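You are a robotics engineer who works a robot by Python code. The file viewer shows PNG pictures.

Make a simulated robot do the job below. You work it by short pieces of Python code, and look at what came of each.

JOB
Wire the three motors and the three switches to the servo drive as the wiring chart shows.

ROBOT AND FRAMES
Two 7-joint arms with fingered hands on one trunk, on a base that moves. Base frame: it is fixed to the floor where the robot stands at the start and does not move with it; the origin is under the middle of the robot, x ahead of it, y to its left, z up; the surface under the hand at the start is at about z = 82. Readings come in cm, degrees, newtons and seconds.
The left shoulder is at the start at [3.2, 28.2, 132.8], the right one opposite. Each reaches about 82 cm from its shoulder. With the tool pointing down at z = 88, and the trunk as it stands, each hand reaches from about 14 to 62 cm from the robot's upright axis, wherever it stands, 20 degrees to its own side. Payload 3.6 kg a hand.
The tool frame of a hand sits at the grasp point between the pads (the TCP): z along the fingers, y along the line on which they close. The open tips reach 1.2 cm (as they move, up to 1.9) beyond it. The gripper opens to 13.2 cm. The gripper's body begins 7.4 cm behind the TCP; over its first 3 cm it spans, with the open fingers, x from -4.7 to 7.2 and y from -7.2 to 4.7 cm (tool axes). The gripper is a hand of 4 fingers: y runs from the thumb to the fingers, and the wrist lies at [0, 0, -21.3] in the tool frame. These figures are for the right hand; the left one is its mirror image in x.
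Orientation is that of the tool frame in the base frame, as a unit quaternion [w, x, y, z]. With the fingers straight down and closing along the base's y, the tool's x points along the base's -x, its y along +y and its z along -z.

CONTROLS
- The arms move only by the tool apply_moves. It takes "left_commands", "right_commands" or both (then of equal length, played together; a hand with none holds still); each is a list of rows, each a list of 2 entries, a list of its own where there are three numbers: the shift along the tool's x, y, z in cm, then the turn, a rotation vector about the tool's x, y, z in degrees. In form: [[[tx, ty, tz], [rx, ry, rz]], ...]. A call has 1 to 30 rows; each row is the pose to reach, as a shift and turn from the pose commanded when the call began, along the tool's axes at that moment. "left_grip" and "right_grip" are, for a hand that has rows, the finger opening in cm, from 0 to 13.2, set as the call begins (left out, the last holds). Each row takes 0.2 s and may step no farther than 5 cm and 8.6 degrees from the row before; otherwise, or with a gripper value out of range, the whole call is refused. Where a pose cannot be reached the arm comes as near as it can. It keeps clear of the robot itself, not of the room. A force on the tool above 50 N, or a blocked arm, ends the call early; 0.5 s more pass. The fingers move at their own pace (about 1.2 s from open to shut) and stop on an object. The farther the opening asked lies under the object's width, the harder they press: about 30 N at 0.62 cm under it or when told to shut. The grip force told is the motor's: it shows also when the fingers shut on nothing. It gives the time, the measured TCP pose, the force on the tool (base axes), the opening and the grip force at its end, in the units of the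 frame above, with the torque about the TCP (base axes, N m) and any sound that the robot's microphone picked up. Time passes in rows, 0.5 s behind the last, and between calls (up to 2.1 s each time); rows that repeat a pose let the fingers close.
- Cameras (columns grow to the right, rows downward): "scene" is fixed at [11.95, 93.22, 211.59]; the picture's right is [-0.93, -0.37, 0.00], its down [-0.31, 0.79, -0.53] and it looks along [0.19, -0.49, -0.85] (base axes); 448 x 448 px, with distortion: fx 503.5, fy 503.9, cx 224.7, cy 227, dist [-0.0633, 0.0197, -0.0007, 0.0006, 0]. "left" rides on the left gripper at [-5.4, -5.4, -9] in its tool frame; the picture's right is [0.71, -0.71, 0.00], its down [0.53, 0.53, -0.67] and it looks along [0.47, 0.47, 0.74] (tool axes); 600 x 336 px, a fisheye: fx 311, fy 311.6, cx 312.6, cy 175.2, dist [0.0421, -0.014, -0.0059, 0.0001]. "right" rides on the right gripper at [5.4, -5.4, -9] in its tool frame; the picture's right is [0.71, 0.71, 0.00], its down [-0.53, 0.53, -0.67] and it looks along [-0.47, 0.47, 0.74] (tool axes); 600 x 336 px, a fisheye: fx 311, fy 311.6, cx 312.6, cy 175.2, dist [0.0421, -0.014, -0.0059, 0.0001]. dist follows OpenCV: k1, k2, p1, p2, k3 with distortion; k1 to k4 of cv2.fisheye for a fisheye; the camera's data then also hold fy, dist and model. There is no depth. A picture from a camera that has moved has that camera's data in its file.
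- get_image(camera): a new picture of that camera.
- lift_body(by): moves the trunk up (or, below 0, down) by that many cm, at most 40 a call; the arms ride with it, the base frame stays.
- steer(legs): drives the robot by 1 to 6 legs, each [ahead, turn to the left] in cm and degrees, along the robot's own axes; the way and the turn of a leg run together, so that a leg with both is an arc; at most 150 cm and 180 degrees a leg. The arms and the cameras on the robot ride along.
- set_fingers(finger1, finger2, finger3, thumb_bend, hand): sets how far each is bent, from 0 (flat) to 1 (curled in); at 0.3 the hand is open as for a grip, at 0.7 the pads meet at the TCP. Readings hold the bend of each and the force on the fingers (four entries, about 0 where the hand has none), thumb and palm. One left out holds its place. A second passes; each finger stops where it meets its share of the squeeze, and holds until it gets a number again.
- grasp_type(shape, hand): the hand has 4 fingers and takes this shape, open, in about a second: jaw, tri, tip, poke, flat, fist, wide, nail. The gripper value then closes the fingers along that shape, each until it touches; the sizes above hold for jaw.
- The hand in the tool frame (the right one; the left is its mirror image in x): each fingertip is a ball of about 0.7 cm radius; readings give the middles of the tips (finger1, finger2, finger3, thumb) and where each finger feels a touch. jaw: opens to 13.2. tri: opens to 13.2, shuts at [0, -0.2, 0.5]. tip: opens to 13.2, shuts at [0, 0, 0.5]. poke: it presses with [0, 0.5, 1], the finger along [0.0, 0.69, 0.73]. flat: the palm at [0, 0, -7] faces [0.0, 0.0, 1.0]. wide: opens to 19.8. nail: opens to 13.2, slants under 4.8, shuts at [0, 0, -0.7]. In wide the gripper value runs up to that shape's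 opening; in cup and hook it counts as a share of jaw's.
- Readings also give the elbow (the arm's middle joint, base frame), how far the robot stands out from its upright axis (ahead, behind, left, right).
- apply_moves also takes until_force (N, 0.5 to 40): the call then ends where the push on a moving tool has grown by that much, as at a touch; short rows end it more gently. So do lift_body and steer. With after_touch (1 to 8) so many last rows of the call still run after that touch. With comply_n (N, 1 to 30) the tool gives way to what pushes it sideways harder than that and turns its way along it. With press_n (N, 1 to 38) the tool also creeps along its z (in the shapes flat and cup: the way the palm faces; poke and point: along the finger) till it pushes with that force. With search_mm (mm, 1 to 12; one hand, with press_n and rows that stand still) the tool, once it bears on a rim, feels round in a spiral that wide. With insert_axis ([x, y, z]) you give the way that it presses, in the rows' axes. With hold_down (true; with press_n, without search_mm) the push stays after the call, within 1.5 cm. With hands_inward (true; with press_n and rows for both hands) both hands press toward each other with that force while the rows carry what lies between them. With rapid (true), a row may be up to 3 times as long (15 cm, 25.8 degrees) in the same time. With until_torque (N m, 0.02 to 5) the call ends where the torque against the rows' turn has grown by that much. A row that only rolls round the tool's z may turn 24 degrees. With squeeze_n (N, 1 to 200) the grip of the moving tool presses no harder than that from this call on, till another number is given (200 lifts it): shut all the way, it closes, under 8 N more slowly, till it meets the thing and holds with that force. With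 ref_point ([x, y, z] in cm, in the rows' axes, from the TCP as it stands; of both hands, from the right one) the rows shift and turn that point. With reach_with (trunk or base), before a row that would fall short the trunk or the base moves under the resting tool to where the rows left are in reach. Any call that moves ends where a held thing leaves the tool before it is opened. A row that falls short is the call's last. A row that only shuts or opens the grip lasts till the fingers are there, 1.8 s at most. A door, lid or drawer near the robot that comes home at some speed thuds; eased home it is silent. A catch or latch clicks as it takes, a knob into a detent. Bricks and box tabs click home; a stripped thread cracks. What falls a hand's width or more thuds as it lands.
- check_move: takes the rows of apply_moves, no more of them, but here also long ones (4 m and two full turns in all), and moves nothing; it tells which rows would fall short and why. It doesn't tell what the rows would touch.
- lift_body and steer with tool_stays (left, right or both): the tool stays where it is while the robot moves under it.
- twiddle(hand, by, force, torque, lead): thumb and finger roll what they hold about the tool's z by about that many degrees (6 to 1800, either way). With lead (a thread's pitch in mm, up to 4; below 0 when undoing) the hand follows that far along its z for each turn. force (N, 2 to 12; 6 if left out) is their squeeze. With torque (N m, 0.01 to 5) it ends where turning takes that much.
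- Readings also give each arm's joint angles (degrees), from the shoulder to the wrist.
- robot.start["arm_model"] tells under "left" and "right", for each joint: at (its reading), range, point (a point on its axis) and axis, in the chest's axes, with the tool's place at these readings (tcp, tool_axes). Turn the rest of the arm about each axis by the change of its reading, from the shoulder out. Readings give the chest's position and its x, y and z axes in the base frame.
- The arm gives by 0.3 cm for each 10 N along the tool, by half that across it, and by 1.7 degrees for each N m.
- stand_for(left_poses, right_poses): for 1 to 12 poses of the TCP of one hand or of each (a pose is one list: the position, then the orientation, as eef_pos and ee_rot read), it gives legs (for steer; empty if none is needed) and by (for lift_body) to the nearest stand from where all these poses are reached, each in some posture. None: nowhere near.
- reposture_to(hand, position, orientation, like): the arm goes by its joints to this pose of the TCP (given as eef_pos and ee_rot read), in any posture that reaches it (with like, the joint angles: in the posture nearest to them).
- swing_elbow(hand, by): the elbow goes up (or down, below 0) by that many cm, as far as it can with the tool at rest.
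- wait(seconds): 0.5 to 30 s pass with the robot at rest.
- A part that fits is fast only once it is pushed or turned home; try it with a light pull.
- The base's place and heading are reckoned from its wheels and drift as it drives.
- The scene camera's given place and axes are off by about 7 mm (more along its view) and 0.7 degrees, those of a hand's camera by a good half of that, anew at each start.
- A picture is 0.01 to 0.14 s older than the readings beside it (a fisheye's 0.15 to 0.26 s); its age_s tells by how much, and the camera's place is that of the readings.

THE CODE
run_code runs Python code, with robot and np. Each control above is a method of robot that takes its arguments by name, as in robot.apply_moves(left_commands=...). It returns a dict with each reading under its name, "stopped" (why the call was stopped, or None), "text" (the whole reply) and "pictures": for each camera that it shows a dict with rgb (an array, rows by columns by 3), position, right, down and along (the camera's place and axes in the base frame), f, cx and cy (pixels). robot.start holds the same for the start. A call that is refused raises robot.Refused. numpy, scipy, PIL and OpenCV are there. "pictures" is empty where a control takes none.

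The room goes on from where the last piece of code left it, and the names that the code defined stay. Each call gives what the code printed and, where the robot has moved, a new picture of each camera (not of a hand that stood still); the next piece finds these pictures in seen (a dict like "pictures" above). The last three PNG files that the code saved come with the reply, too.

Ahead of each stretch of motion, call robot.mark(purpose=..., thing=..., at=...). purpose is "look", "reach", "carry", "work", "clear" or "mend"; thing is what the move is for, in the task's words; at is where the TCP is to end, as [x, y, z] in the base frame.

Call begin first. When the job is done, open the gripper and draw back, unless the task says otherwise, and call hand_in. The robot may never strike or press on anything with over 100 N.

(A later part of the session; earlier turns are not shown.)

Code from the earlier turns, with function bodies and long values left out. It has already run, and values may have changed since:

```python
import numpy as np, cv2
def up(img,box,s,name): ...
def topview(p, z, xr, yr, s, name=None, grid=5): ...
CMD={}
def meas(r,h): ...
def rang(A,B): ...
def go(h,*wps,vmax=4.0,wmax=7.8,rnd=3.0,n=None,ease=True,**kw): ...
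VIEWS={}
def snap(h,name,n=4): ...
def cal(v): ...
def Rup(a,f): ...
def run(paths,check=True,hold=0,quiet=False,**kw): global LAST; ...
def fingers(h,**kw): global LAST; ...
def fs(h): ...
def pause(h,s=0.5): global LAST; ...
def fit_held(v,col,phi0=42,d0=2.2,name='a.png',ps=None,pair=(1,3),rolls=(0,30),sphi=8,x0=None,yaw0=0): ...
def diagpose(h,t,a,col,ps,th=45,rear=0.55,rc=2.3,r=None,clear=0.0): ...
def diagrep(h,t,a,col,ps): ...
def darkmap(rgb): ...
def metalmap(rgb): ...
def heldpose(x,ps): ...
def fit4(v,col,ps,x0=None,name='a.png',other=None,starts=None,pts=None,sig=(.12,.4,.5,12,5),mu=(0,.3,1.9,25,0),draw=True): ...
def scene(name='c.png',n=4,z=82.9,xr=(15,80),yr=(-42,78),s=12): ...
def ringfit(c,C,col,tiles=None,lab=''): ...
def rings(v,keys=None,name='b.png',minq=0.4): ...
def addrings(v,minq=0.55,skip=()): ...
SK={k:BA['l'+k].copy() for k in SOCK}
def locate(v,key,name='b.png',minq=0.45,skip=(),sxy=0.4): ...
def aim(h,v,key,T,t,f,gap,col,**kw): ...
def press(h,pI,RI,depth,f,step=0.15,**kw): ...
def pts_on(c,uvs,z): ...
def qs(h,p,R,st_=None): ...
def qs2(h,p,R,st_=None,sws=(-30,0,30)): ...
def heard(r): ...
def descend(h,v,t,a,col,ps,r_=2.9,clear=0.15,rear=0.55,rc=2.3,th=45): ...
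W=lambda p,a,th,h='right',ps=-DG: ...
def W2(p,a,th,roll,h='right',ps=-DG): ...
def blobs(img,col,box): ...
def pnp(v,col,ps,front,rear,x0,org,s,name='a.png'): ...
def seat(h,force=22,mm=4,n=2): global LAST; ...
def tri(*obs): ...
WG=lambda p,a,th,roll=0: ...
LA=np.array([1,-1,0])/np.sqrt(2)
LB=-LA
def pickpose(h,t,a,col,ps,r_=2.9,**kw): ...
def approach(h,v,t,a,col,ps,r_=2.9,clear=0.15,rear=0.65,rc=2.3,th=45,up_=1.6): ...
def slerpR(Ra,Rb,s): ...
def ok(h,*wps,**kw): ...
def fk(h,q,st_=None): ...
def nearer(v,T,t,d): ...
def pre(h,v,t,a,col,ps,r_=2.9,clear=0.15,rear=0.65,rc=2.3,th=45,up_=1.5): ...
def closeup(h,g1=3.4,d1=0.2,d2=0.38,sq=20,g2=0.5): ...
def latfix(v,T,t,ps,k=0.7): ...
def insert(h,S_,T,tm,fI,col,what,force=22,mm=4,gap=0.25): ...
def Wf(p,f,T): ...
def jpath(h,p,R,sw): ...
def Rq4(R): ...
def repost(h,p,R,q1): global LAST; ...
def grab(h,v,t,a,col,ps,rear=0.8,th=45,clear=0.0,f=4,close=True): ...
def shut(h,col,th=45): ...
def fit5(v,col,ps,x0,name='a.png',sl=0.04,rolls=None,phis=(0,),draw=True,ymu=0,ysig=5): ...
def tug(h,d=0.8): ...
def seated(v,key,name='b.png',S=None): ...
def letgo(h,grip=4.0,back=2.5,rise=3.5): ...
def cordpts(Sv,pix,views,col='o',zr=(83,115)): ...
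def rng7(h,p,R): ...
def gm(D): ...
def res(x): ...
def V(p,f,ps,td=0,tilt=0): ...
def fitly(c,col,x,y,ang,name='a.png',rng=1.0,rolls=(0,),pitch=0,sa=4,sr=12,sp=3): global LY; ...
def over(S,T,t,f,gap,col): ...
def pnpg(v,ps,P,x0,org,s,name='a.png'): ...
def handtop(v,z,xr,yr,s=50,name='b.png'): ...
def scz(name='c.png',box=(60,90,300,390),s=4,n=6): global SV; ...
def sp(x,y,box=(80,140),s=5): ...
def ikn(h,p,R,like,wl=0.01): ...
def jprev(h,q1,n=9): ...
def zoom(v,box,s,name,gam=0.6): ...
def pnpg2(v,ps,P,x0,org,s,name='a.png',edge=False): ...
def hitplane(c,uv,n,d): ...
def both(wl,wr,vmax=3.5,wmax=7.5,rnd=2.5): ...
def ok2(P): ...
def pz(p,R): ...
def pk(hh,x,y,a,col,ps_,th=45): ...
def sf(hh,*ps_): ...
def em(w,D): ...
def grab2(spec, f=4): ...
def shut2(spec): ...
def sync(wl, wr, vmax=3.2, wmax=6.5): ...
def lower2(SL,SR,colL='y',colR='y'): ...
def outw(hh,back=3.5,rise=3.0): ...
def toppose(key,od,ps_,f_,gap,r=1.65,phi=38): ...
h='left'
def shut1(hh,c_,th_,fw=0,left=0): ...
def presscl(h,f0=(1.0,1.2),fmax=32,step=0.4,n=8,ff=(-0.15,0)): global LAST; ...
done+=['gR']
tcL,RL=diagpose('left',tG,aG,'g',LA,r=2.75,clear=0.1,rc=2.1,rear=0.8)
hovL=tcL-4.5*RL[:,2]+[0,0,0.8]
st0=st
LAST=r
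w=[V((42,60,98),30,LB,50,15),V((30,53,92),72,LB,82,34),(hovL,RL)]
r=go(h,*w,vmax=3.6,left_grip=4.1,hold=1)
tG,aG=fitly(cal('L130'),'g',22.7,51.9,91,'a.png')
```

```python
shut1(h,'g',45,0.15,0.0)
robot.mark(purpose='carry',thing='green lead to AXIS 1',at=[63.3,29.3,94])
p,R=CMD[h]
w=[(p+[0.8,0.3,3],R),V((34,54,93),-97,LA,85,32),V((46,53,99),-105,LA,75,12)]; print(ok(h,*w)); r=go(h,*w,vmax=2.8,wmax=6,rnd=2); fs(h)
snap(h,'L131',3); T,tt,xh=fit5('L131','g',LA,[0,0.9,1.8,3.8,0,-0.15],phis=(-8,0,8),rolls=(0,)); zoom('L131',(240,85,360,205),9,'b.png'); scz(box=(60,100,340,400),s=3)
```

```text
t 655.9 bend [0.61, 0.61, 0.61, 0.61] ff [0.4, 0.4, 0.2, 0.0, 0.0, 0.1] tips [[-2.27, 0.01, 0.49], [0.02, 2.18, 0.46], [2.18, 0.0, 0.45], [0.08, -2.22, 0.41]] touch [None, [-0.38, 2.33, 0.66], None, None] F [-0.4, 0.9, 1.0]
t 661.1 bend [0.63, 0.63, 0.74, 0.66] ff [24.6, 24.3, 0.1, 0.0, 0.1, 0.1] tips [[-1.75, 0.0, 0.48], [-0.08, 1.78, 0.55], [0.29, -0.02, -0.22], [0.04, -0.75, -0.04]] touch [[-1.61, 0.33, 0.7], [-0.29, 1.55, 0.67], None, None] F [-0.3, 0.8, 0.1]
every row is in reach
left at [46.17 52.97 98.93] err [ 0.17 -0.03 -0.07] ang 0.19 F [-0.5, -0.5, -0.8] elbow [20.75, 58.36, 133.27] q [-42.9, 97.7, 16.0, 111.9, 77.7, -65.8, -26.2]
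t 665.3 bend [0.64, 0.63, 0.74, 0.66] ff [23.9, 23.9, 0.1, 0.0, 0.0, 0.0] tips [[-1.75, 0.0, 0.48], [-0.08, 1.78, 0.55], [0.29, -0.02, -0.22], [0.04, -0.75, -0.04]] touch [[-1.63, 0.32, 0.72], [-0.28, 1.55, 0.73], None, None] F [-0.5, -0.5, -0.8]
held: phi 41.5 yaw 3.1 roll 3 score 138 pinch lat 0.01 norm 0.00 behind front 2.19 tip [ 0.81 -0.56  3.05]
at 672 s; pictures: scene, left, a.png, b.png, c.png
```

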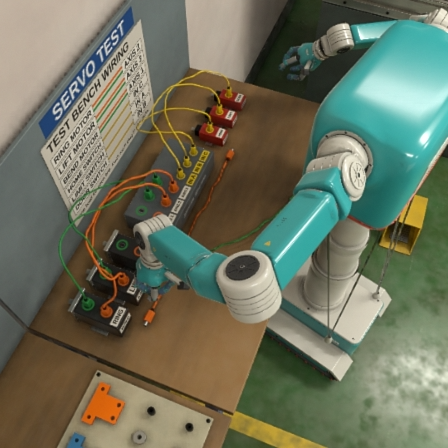

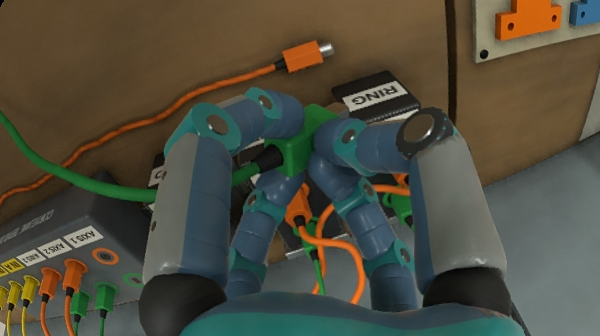

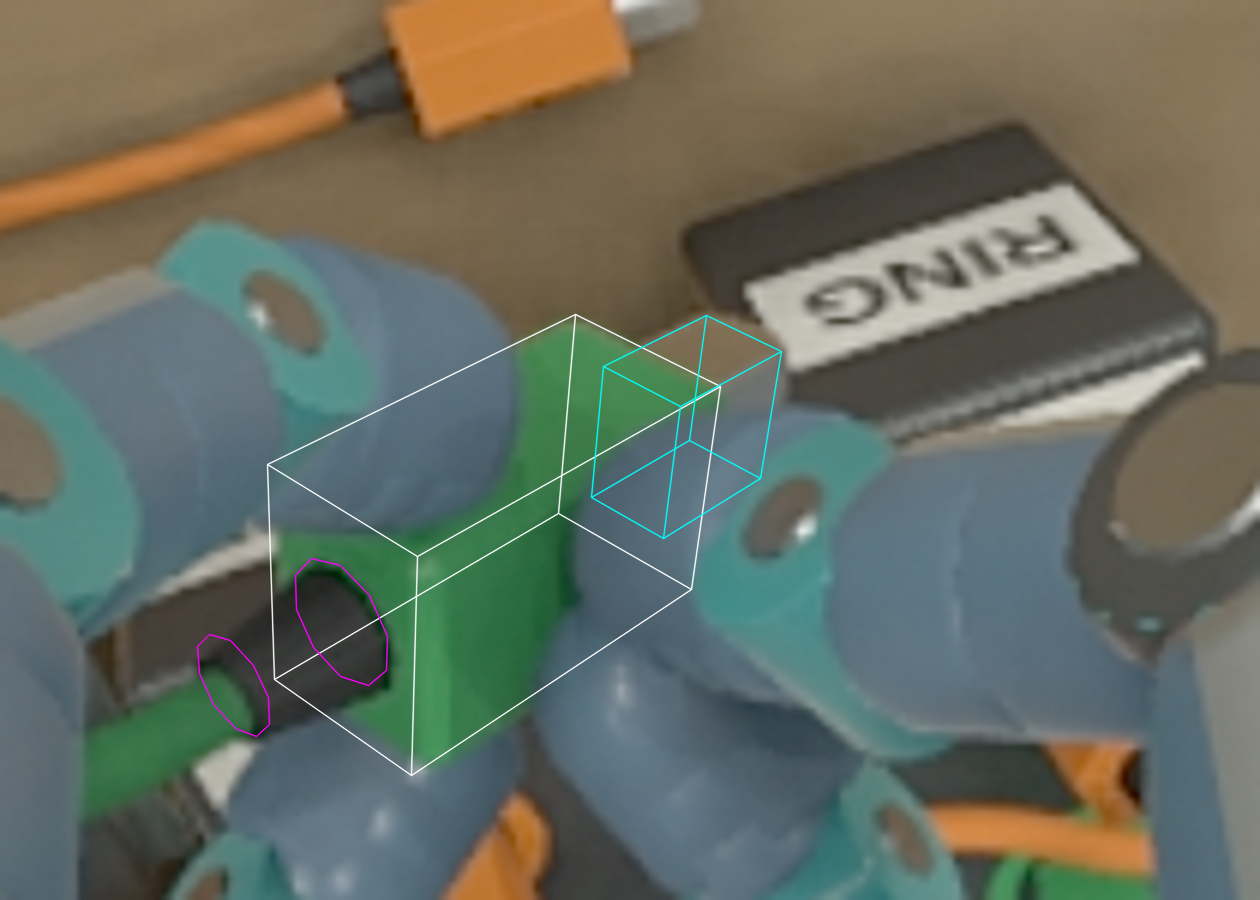

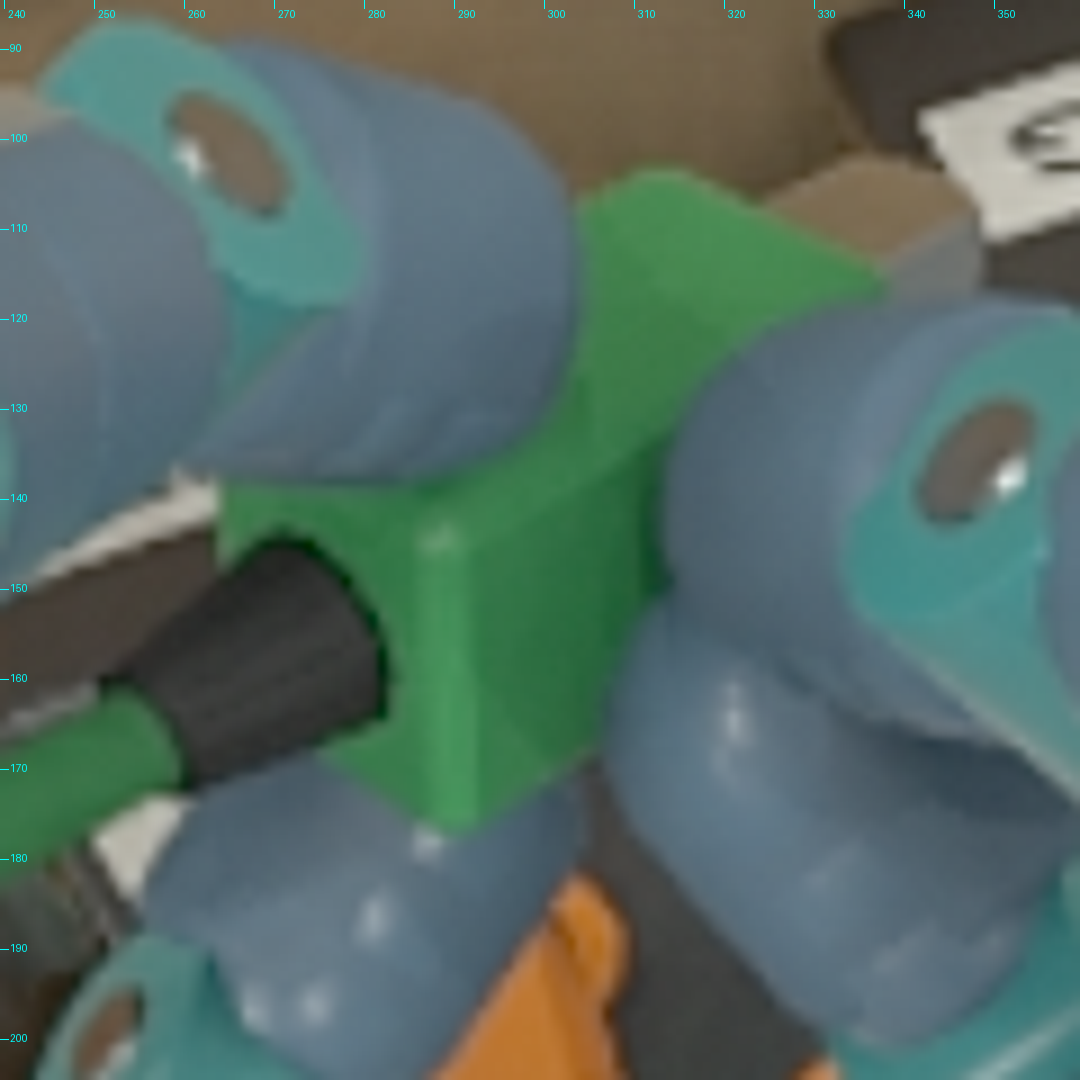

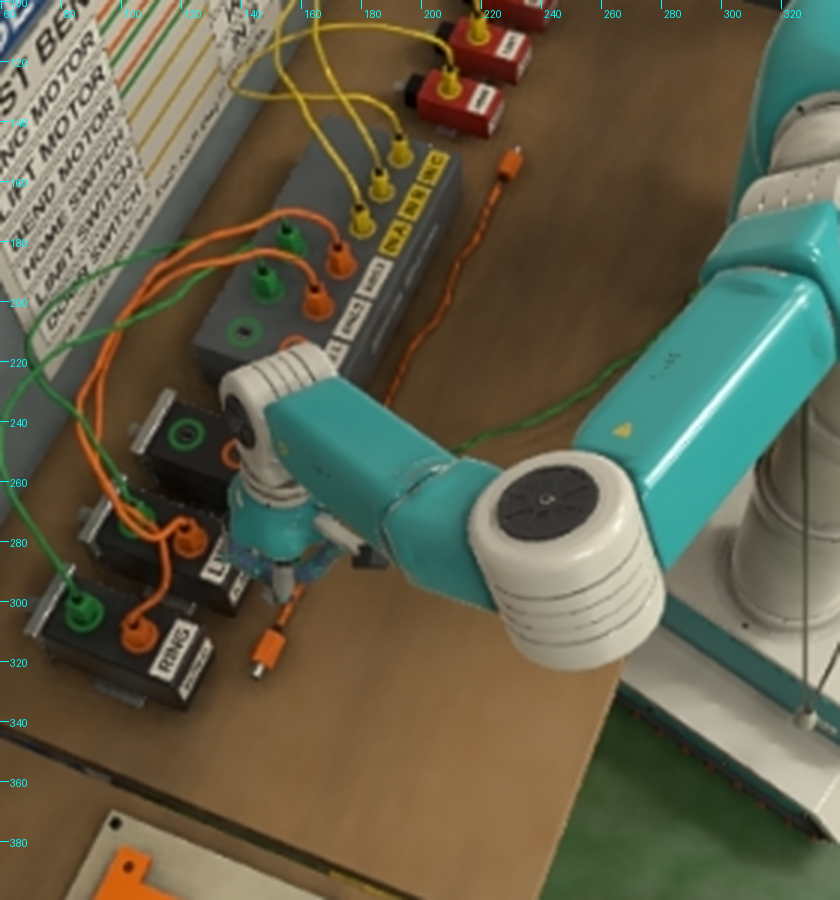

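```python
P_={'ftn':(895,280),'fbn':(662,160),'rtn':(437,538),'rtf':(452,842),'ptn':(985,210),'pbn':(870,150),'boot':(140,732)}
T,tt,xh=pnpg2('L131',LA,P_,xh,(240,85),9,'a.png')
f=-90; od=np.array([0.15,0.1,-0.08]); pE,RE=over(SK['g1']+od,T,tt,f,2.0,'g'); print(pE,np.degrees(np.arctan2(RE[1,2],RE[0,2])))
w=[V((50,41,99),-103,LA,-100,12),Wf((56,33.5,97.5),-97,T),(pE+[-0.6,1.5,1.2],RE),(pE,RE)]
print(ok(h,*w)); print(rng7(h,pE,RE))
robot.mark(purpose='carry',thing='green lead to AXIS 1',at=pE.round(1).tolist())
r=go(h,*w,vmax=2.6,wmax=6,rnd=2,hold=1); fs(h)
snap(h,'L132',3); zoom('L132',(240,85,360,205),9,'a.png'); scz(box=(60,100,340,400),s=3,n=3); up(VIEWS['L132']['rgb'],(0,0,600,336),2,'b.png')
```

```text
res [ 0.1 -1.9  1.  -0.7  0.3 -0.8 -1.8  2.2 -0.3 -0.1 -0.   0.6  1.1  0.1
  1.1  0.5  0.7] phi 41.4 yaw 2.2 roll 3.0
tip [ 0.85 -0.59  3.09]
[63.28756518 29.48852334 93.84913756] -89.20188328660059
every row is in reach
d54 sw -40..30 j7 -54..-35
left at [63.31 29.32 93.93] err [ 0.02 -0.17  0.08] ang 0.35 F [-0.1, -0.3, 0.2] elbow [34.93, 48.13, 113.79] q [25.0, 57.2, -20.7, 68.3, 102.2, -76.0, -33.3]
t 678.4 bend [0.64, 0.63, 0.74, 0.66] ff [23.7, 23.0, 0.0, 0.0, 0.1, 0.0] tips [[-1.7, 0.06, 0.59], [-0.08, 1.78, 0.55], [0.29, -0.02, -0.22], [0.04, -0.75, -0.04]] touch [[-1.53, 0.3, 0.7], [-0.27, 1.63, 0.75], None, None] F [-0.1, -0.3, 0.2]
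at 682 s; pictures: scene, left, a.png, c.png, b.png
```

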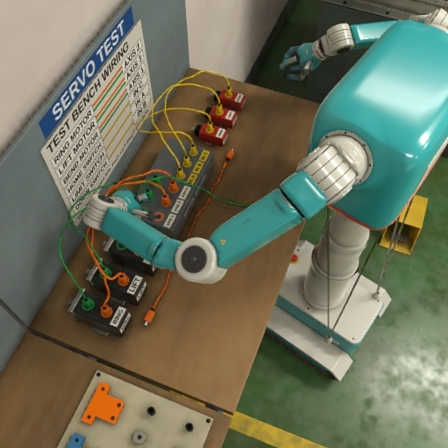

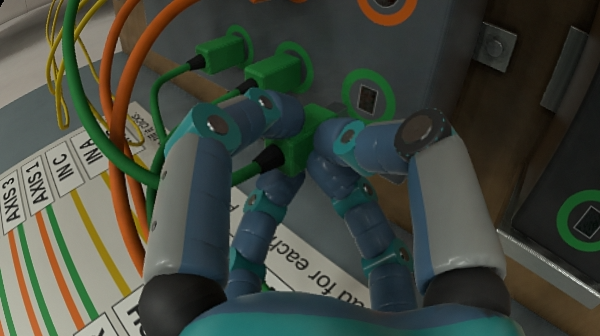

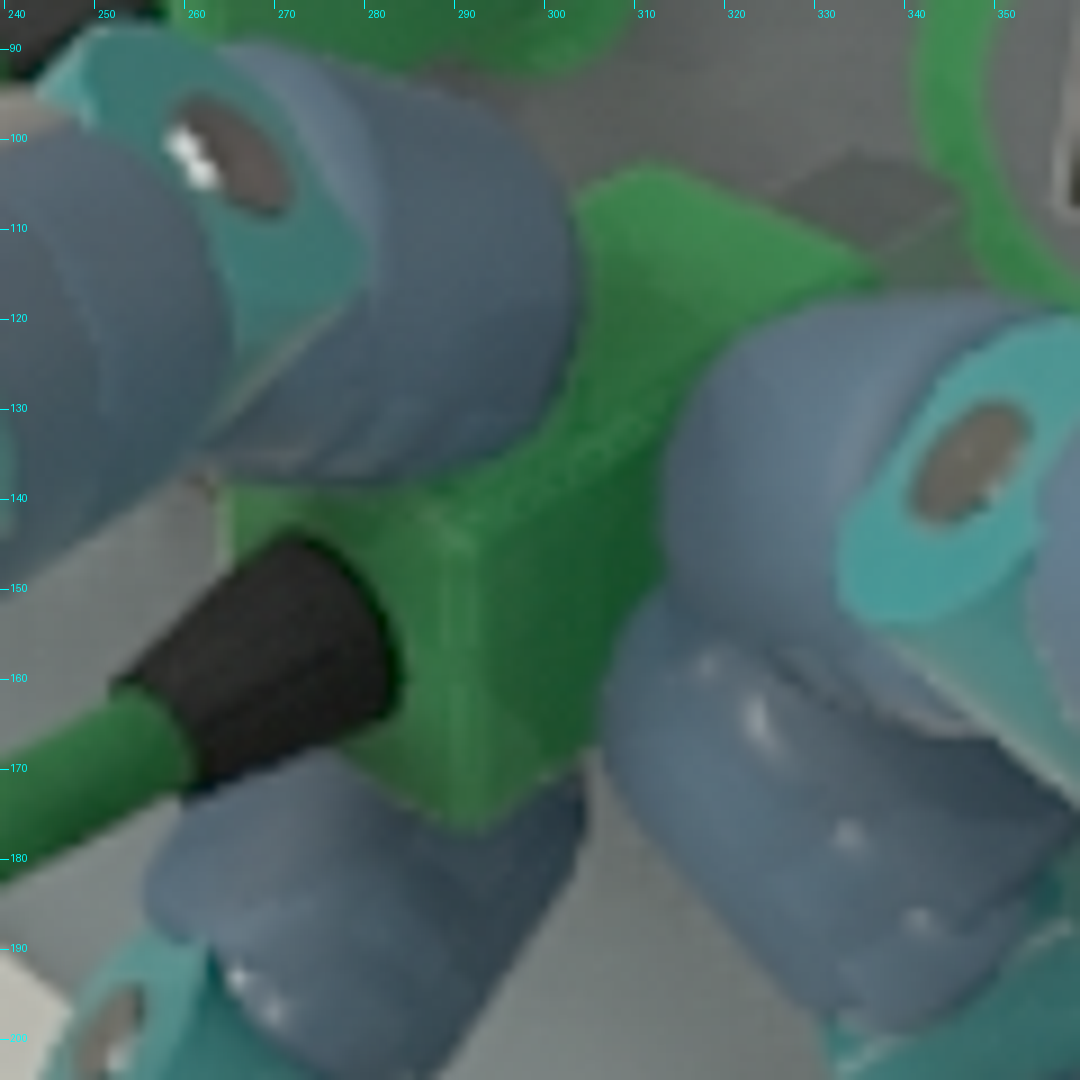

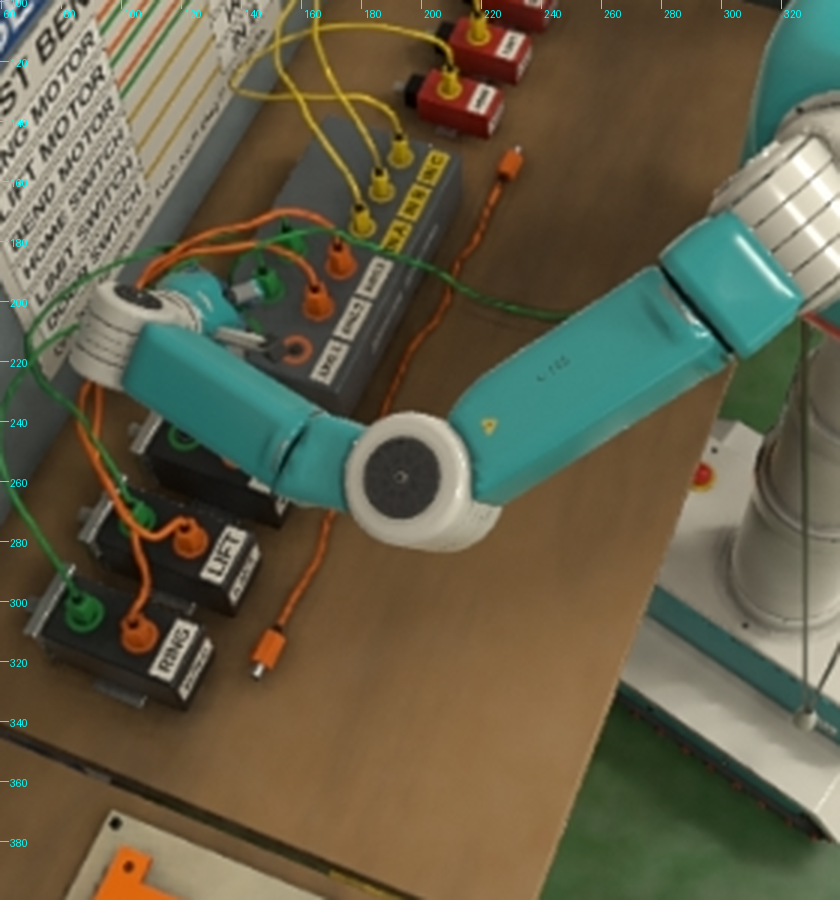

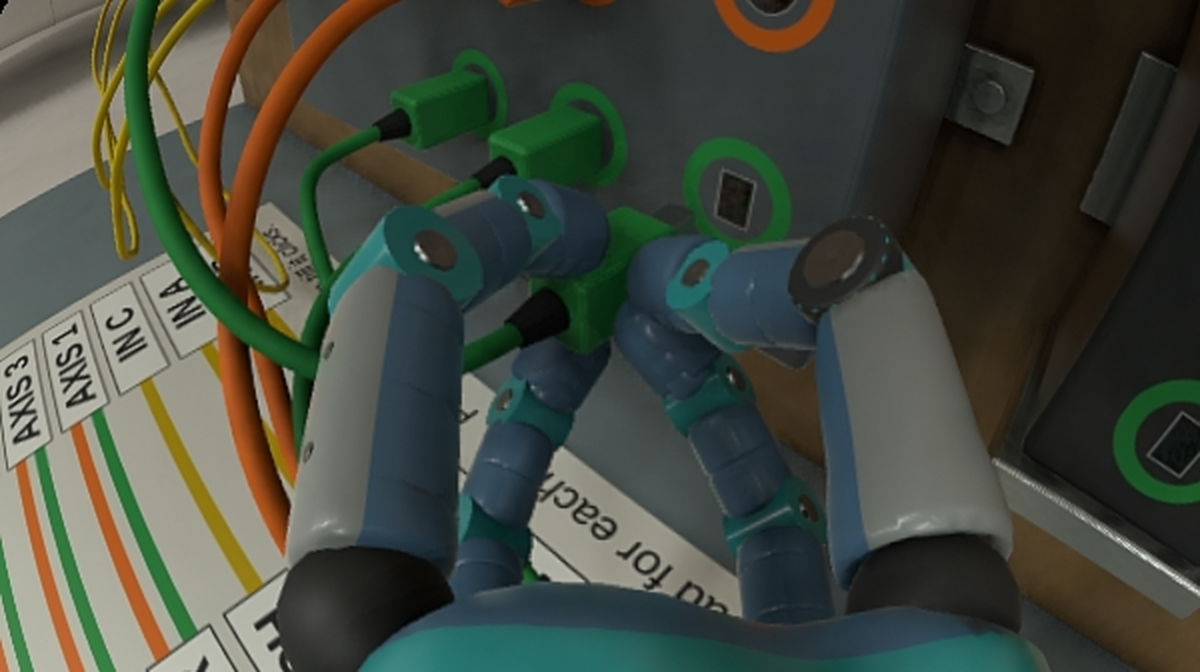

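```python
import inspect
P_=dict(fbn=(650,158),ftn=(885,272),rtn=(452,535),rtf=(468,842),pbn=(855,148),ptn=(970,205),boot=(155,738))
T,tt,xh=pnpg2('L132',LA,P_,xh,(240,85),9,'a.png')
p,R,S_=aim(h,'L132','g1',T,tt,f,0.4,'g',skip=done)
print(p,S_,CMD[h][0])
```

```text
res [ 1.  -0.4  0.4 -1.8  0.1 -0.8 -1.8  2.2 -0.2  0.6 -0.3 -0.3  1.3  0.
  1.1  0.6  0.6] phi 39.4 yaw 2.3 roll 2.2
tip [ 0.84 -0.52  3.2 ]
g1 off [-0.    0.06  0.  ] r 1.612 1.114 q 0.80
gB off [-0.07  0.06  0.  ] r 1.632 1.109 q 0.61
shift [ 0.03  0.03 -0.06] cost 1.0
tip - socket [ 0.2  -0.2   2.01] tilt 1.7 [ 0.4 -1.6]
[63.1350774  29.55578575 92.30261755] [63.29228079 28.26787069 88.81283614] [63.29429562 29.43796634 93.87339629]
at 682 s; pictures: a.png, b.png
```

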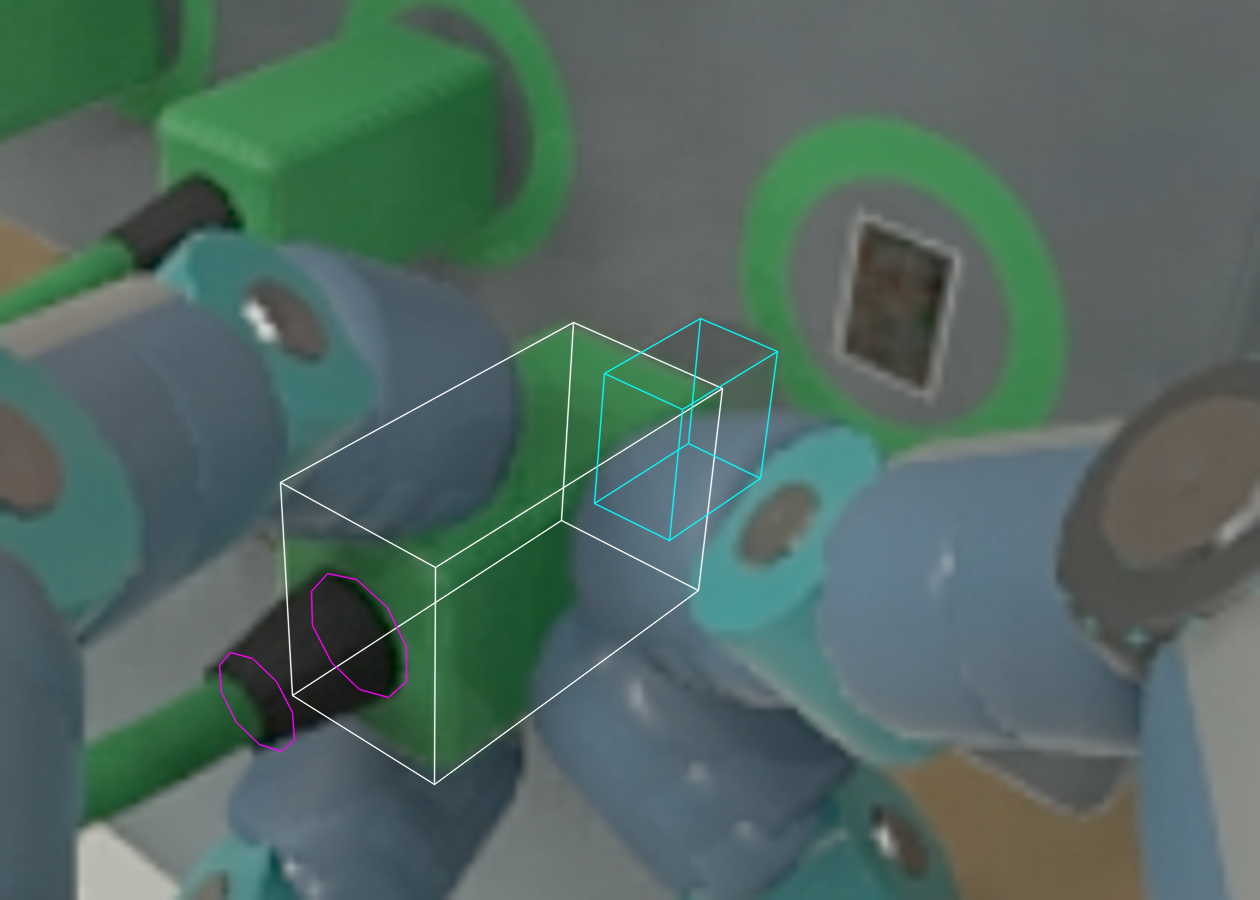

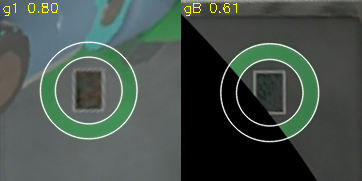

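```python
r=insert(h,S_,T,tt,f,'g','green plug into AXIS 1',force=24)
```

```text
[63.07 29.81 90.59] moved [-0.07  0.26 -1.57] stopped stopped in row 2 (left hand): it sank and bears again, or is held from two sides; the commanded pose is now the measured one
t 689.3 bend [0.63, 0.64, 0.75, 0.66] ff [23.8, 22.2, 0.0, 0.1, 0.1, 0.0] tips [[-1.85, 0.06, 0.5], [-0.08, 1.78, 0.55], [0.19, -0.03, -0.17], [0.04, -0.75, -0.04]] touch [[-1.61, 0.33, 0.7], [-0.25, 1.52, 0.74], None, None] F [-2.4, 0.4, 5.5]
HEARD heard: snap
at 690 s; pictures: scene, left
```

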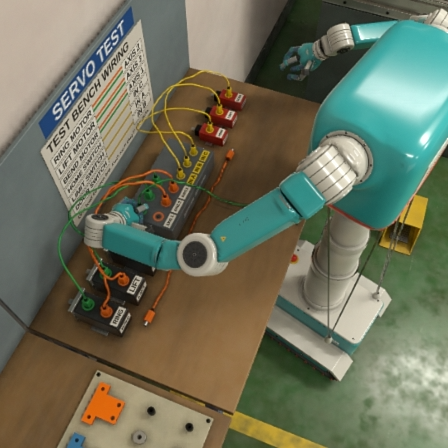

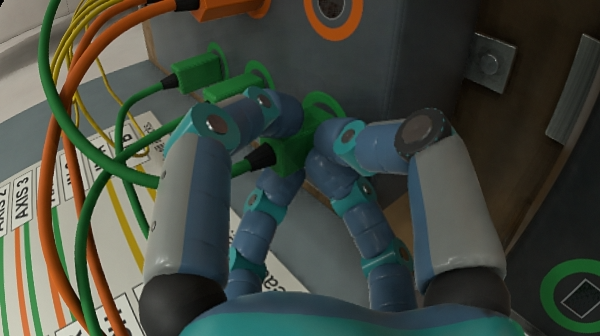

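```python
q=scene('c.png')
```

```text
at 693 s; pictures: c.png
```

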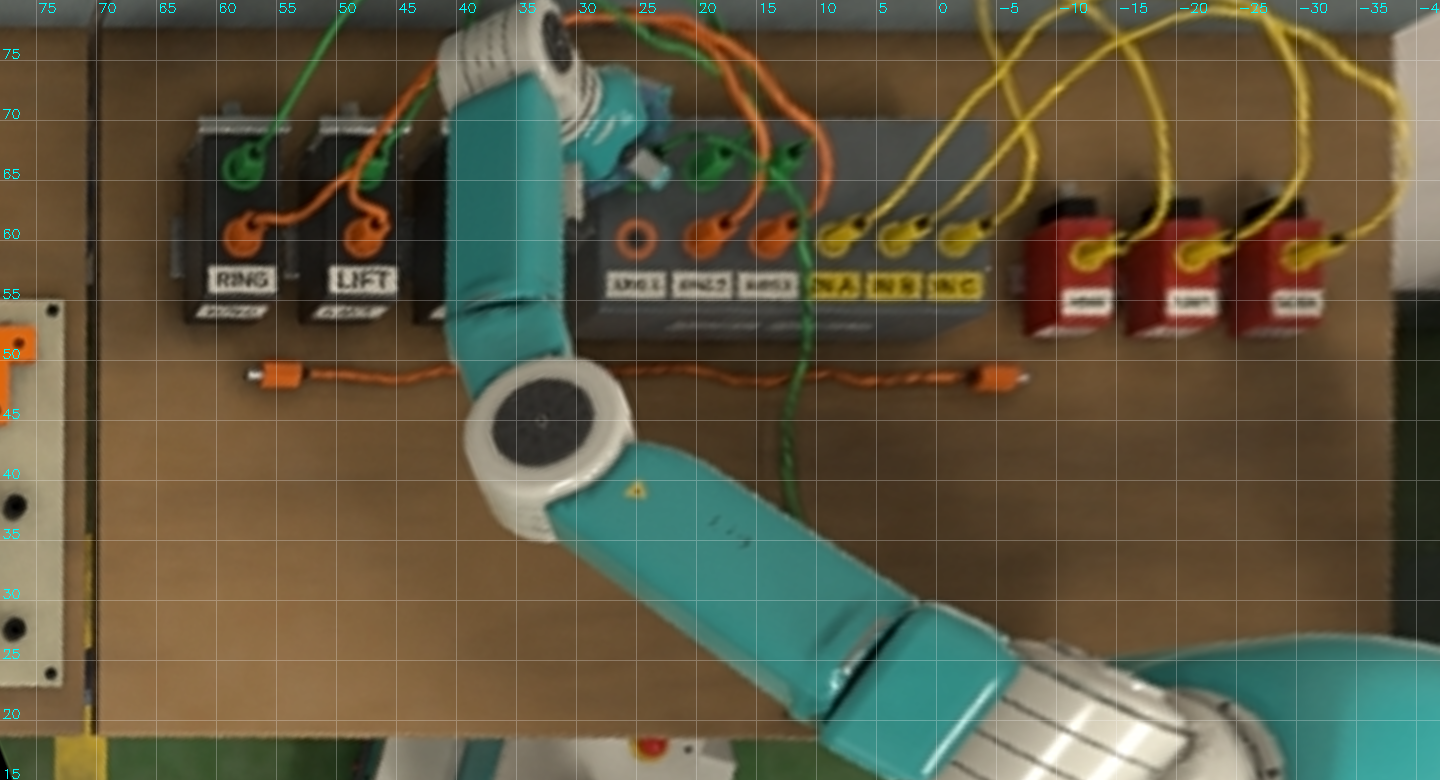

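```python
done.append('g1')
p,R=CMD[h]
tcx,Rx=diagpose(h,np.array([26.5,3,82.75]),-122,'g',LB,r=2.75,clear=0.1,rc=2.1,rear=0.8)
hovx=tcx-8*Rx[:,2]+[0,0,1.5]
print(hovx)
wps=[(p+[0,0.6,1.3],R),(p+[0,5,4.1],R),(np.array([56,34,96.5]),R),V((44,27,98),80,LB,-100,30),(hovx,Rx)]
print(ok(h,*wps))
print([rang(a[1],b[1]) for a,b in zip(wps[:-1],wps[1:])])
```

```text
[30.32698631  9.12445833 91.74540764]
every row is in reach
[np.float64(0.0), np.float64(0.0), np.float64(21.512159237289644), np.float64(26.574906202462543)]
at 696 s; pictures: scene
```

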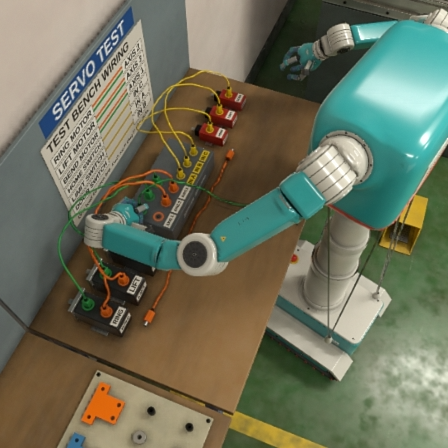

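```python
robot.mark(purpose='clear',thing='green plug in AXIS 1',at=[63.1,34.8,94.7])
p,R=CMD[h]
run({h:[(p+[0,0,0.05],R),(p+[0,0,0.3],R)]},left_grip=3.6,quiet=True); fs(h)
go(h,(p+[0,0.6,1.3],R),(p+[0,5,4.1],R),vmax=2.0,quiet=True); fs(h)
snap(h,'L133',2)
robot.mark(purpose='reach',thing='free plug of the BEND green lead',at=hovx.round(1).tolist())
r=go(h,(np.array([56,34,96.5]),R),V((44,27,98),80,LB,-100,30),(hovx,Rx),left_grip=4.1,hold=1)
snap(h,'L134',3)
zoom('L133',(150,0,450,200),4,'a.png')
q=scene('c.png')
```

```text
t 699.4 bend [0.59, 0.59, 0.6, 0.59] ff [0.2, 0.1, 5.8, 0.1, 7.0, 0.0] tips [[-2.5, 0.04, 0.51], [0.07, 2.44, 0.63], [2.31, -0.02, 0.49], [-0.03, -2.37, 0.45]] touch [None, None, [2.81, -0.35, 0.8], [0.4, -2.53, 1.2]] F [0.2, -1.1, 12.1]
t 700.9 bend [0.59, 0.59, 0.59, 0.59] ff [0.0, 0.1, 0.0, 0.1, 0.1, 0.0] tips [[-2.5, 0.04, 0.51], [0.07, 2.44, 0.63], [2.49, 0.03, 0.55], [-0.04, -2.53, 0.52]] touch None F [-0.7, -0.8, 0.6]
left at [30.37  9.18 91.59] err [ 0.04  0.06 -0.16] ang 0.32 F [-0.8, -0.7, -0.6] elbow [26.08, 48.34, 107.16] q [6.2, 49.6, -39.0, 127.1, 78.3, -67.9, -14.0]
at 704 s; pictures: scene, left, a.png, c.png
```

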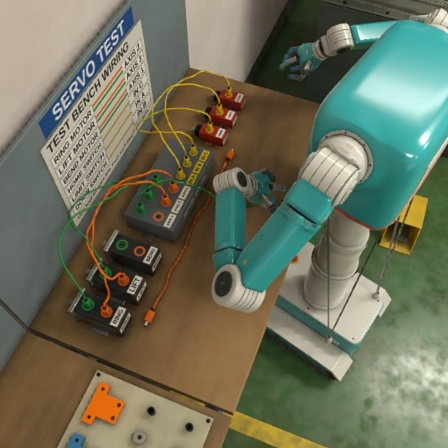

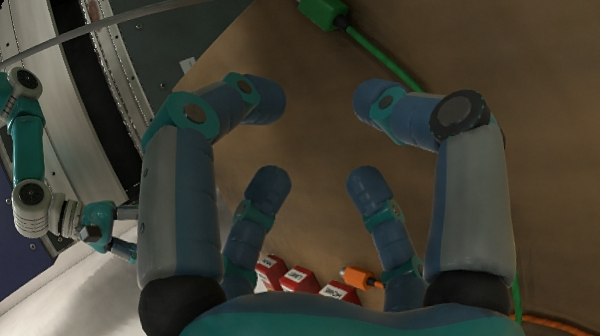

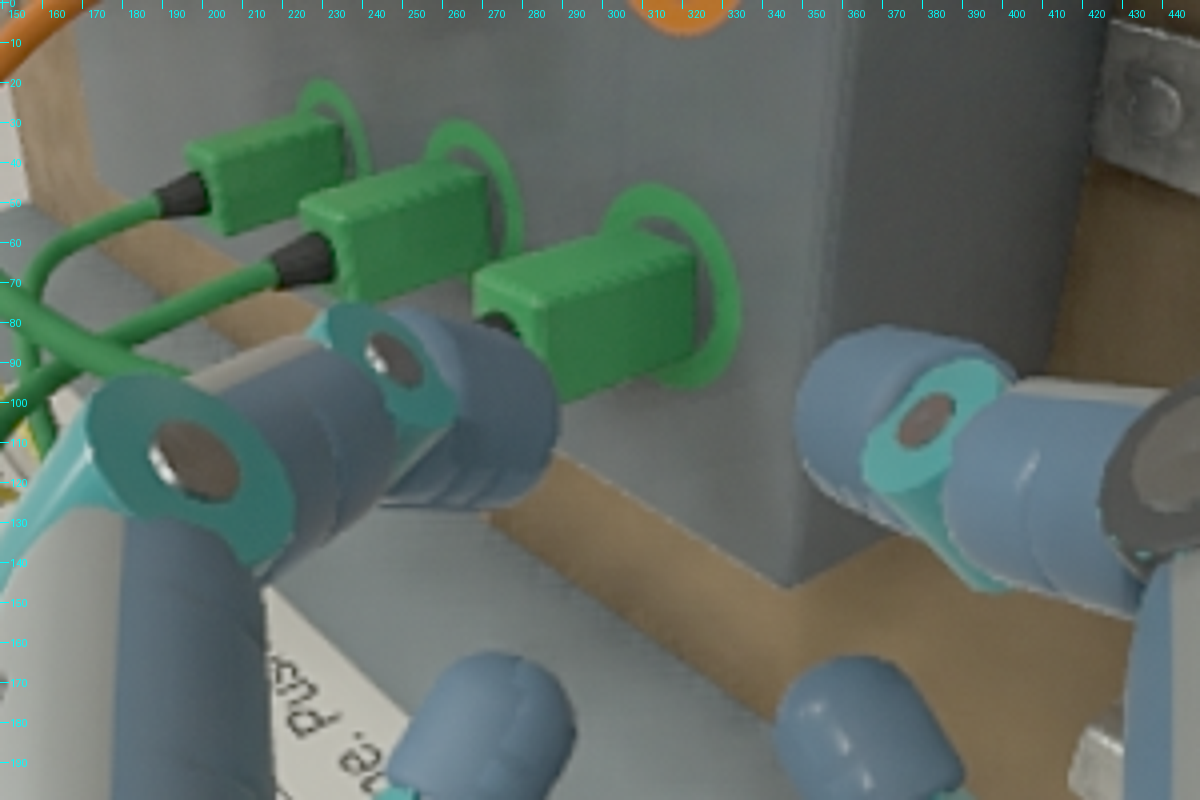

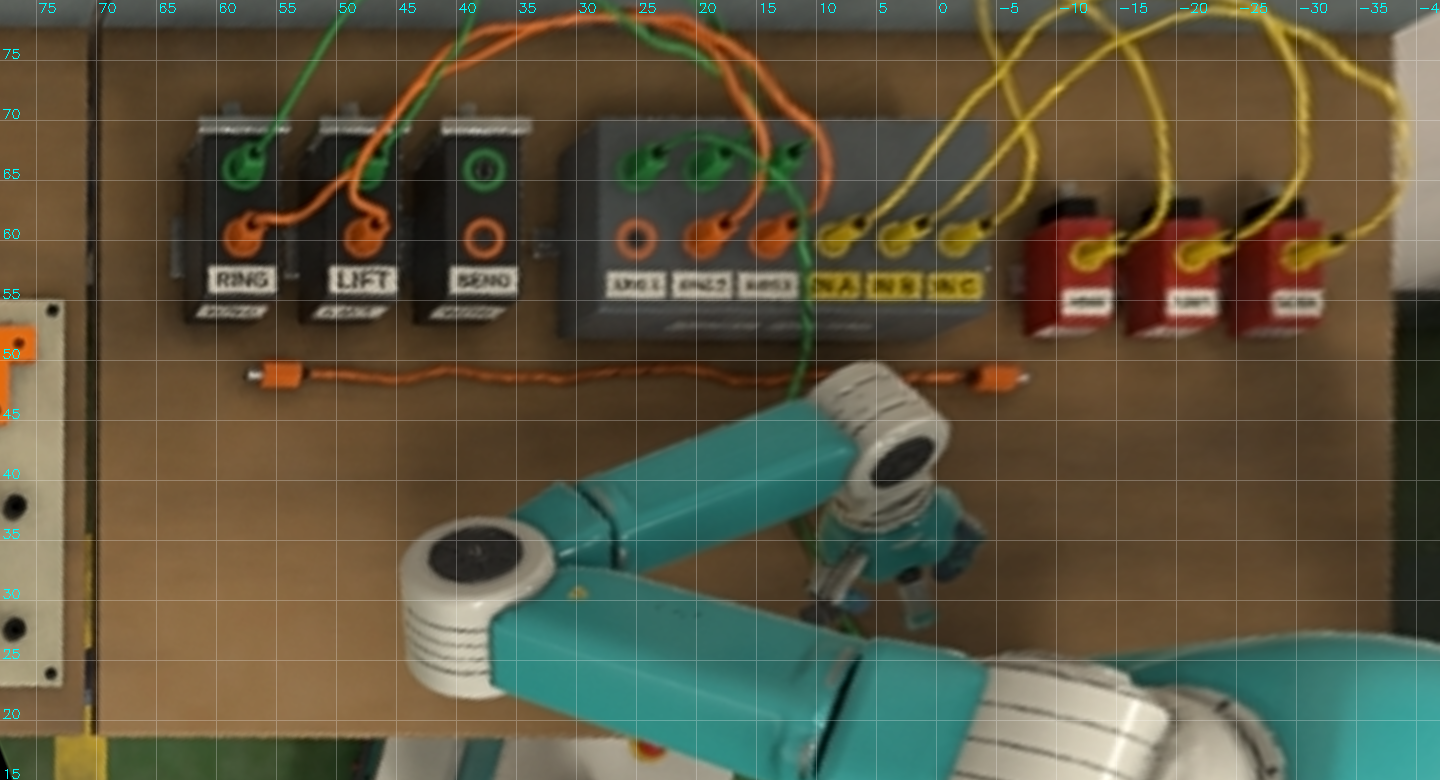

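```python
c=cal('L134')
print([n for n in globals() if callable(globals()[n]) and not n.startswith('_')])
topview(c,83.2,(16,42),(-6,20),36,'b.png')
```

```text
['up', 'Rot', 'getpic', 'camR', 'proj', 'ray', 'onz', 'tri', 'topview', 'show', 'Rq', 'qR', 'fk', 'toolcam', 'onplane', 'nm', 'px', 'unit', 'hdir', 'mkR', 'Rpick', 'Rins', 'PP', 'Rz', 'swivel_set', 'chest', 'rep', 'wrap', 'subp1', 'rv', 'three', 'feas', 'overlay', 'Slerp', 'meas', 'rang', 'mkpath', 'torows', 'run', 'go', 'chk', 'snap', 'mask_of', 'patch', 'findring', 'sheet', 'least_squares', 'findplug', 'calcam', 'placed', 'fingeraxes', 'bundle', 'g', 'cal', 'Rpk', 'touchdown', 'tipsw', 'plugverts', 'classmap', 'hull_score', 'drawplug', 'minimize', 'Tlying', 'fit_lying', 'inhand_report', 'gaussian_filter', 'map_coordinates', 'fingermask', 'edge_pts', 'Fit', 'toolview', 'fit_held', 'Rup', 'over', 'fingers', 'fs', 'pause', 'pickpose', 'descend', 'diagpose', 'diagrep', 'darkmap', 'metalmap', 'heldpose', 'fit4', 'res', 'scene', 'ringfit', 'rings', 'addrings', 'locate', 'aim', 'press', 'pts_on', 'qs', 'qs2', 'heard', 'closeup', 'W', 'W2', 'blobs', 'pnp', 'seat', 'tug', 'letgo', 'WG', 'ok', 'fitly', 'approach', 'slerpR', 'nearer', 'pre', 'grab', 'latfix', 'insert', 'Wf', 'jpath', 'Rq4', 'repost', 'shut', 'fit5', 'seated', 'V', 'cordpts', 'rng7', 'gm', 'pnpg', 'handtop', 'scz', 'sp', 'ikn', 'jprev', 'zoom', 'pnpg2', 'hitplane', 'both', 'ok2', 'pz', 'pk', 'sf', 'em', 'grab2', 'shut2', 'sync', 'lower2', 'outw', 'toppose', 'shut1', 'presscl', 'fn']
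at 704 s; pictures: b.png
```

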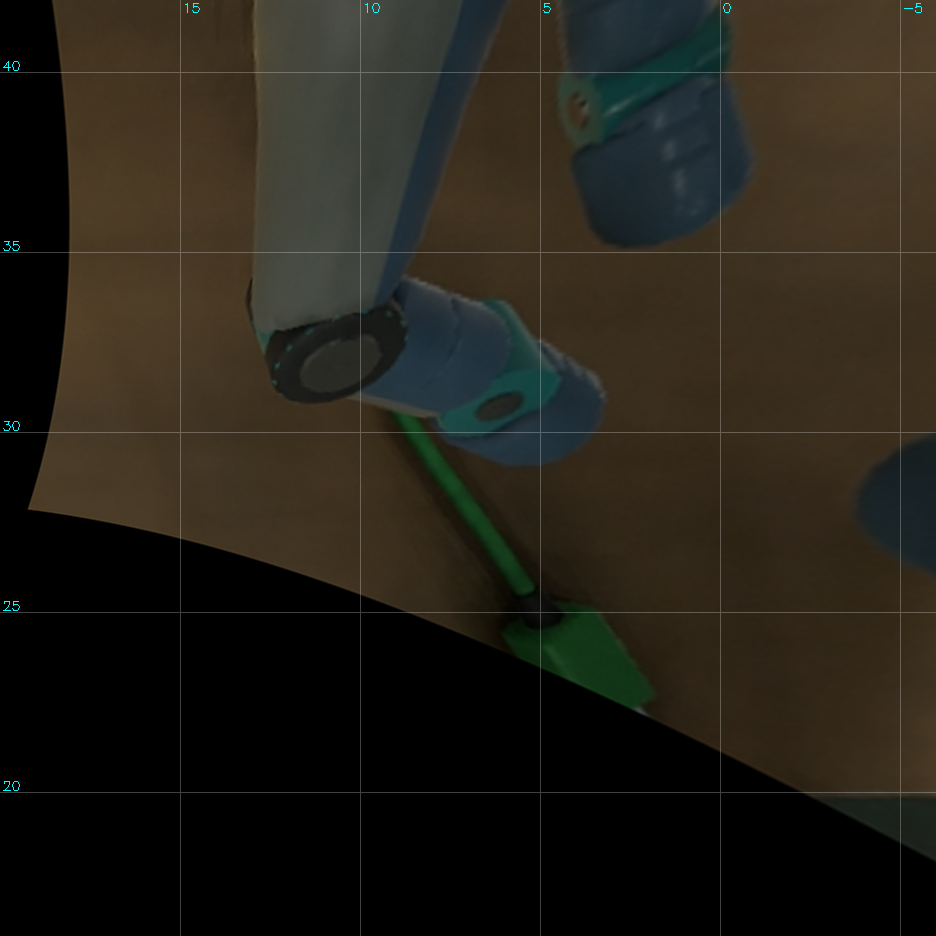

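```python
t,a=fitly(c,'g',23.3,3.8,-145,'a.png',rng=0.75,rolls=(0,90),sa=4)
print(t,a)
tc,R=diagpose(h,t,a,'g',LB,r=2.75,clear=0.1,rc=2.1,rear=0.8); hov=tc-4.5*R[:,2]+[0,0,0.8]
print(tc,hov,ok(h,(hov,R),(tc,R)))
print(LAST['stands out'])
```

```text
plug centre [23.52  3.63] z 82.81 ang -145.3 roll 0 pitch 2 score 185
[22.31992969  2.79520338 82.81198599] -145.28709809832063
[23.6063637   3.68640116 84.58855339] [26.22200205  5.49842655 88.57053391] every row is in reach
[46.3, 26.1, 58.2, 59.9]
at 704 s; pictures: scene, a.png
```

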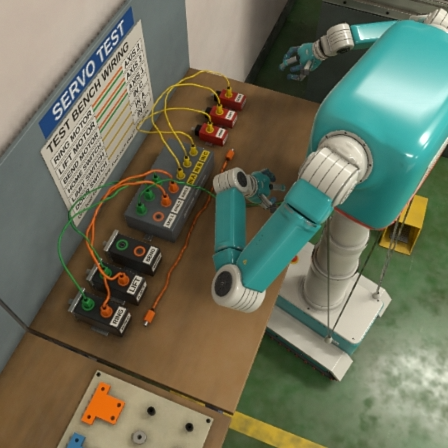

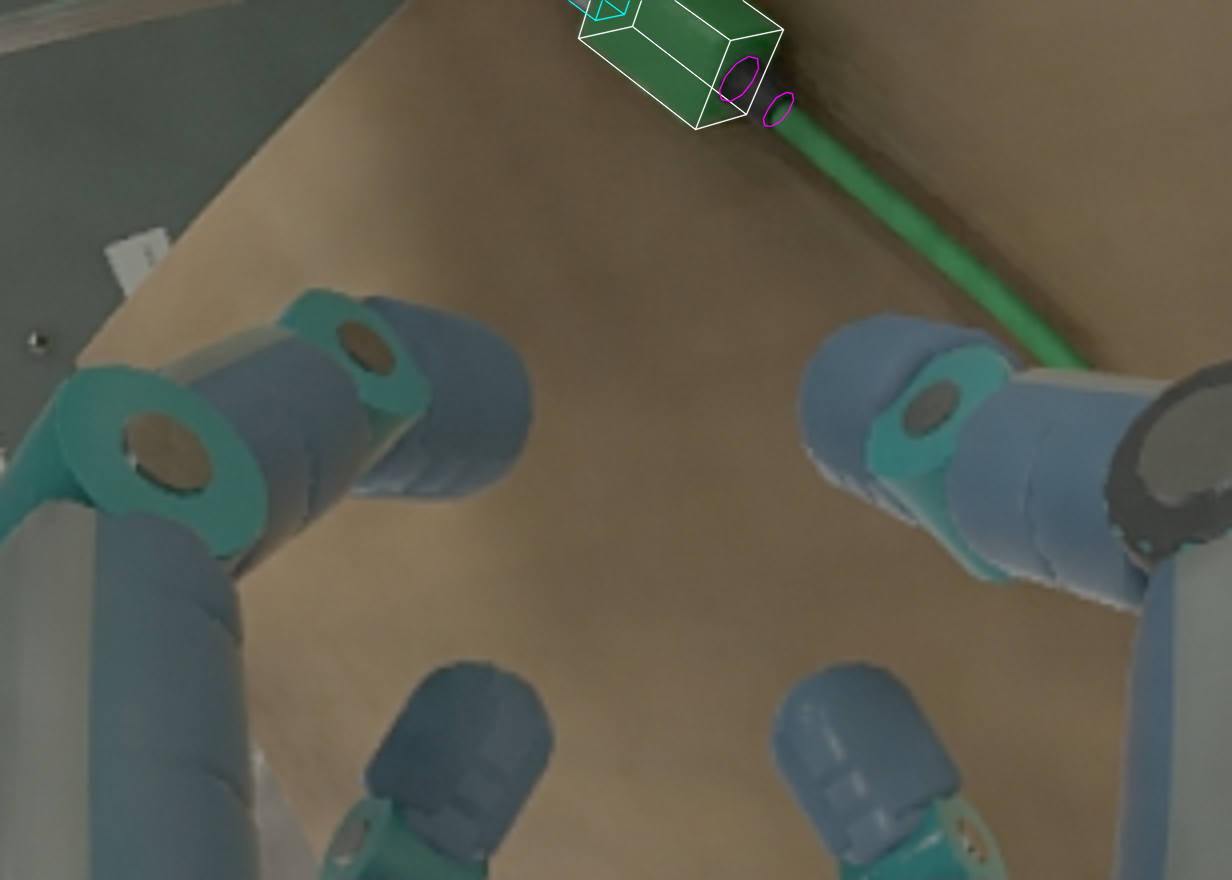

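```python
robot.mark(purpose='reach',thing='free plug of the BEND green lead',at=tc.round(1).tolist())
r=go(h,(hov,R),hold=1); snap(h,'L135',3)
t,a=fitly(cal('L135'),'g',23.5,3.63,-145,'a.png',rng=0.75,rolls=(0,90),sa=4)
```

```text
left at [26.38  5.33 88.44] err [ 0.16 -0.17 -0.13] ang 0.13 F [0.1, -0.2, -0.1] elbow [30.13, 41.54, 104.2] q [17.3, 38.9, -52.0, 116.5, 79.3, -77.3, -27.4]
plug centre [23.34  3.61] z 82.76 ang -144.6 roll 1 pitch 0 score 290
at 706 s; pictures: scene, left, a.png
```

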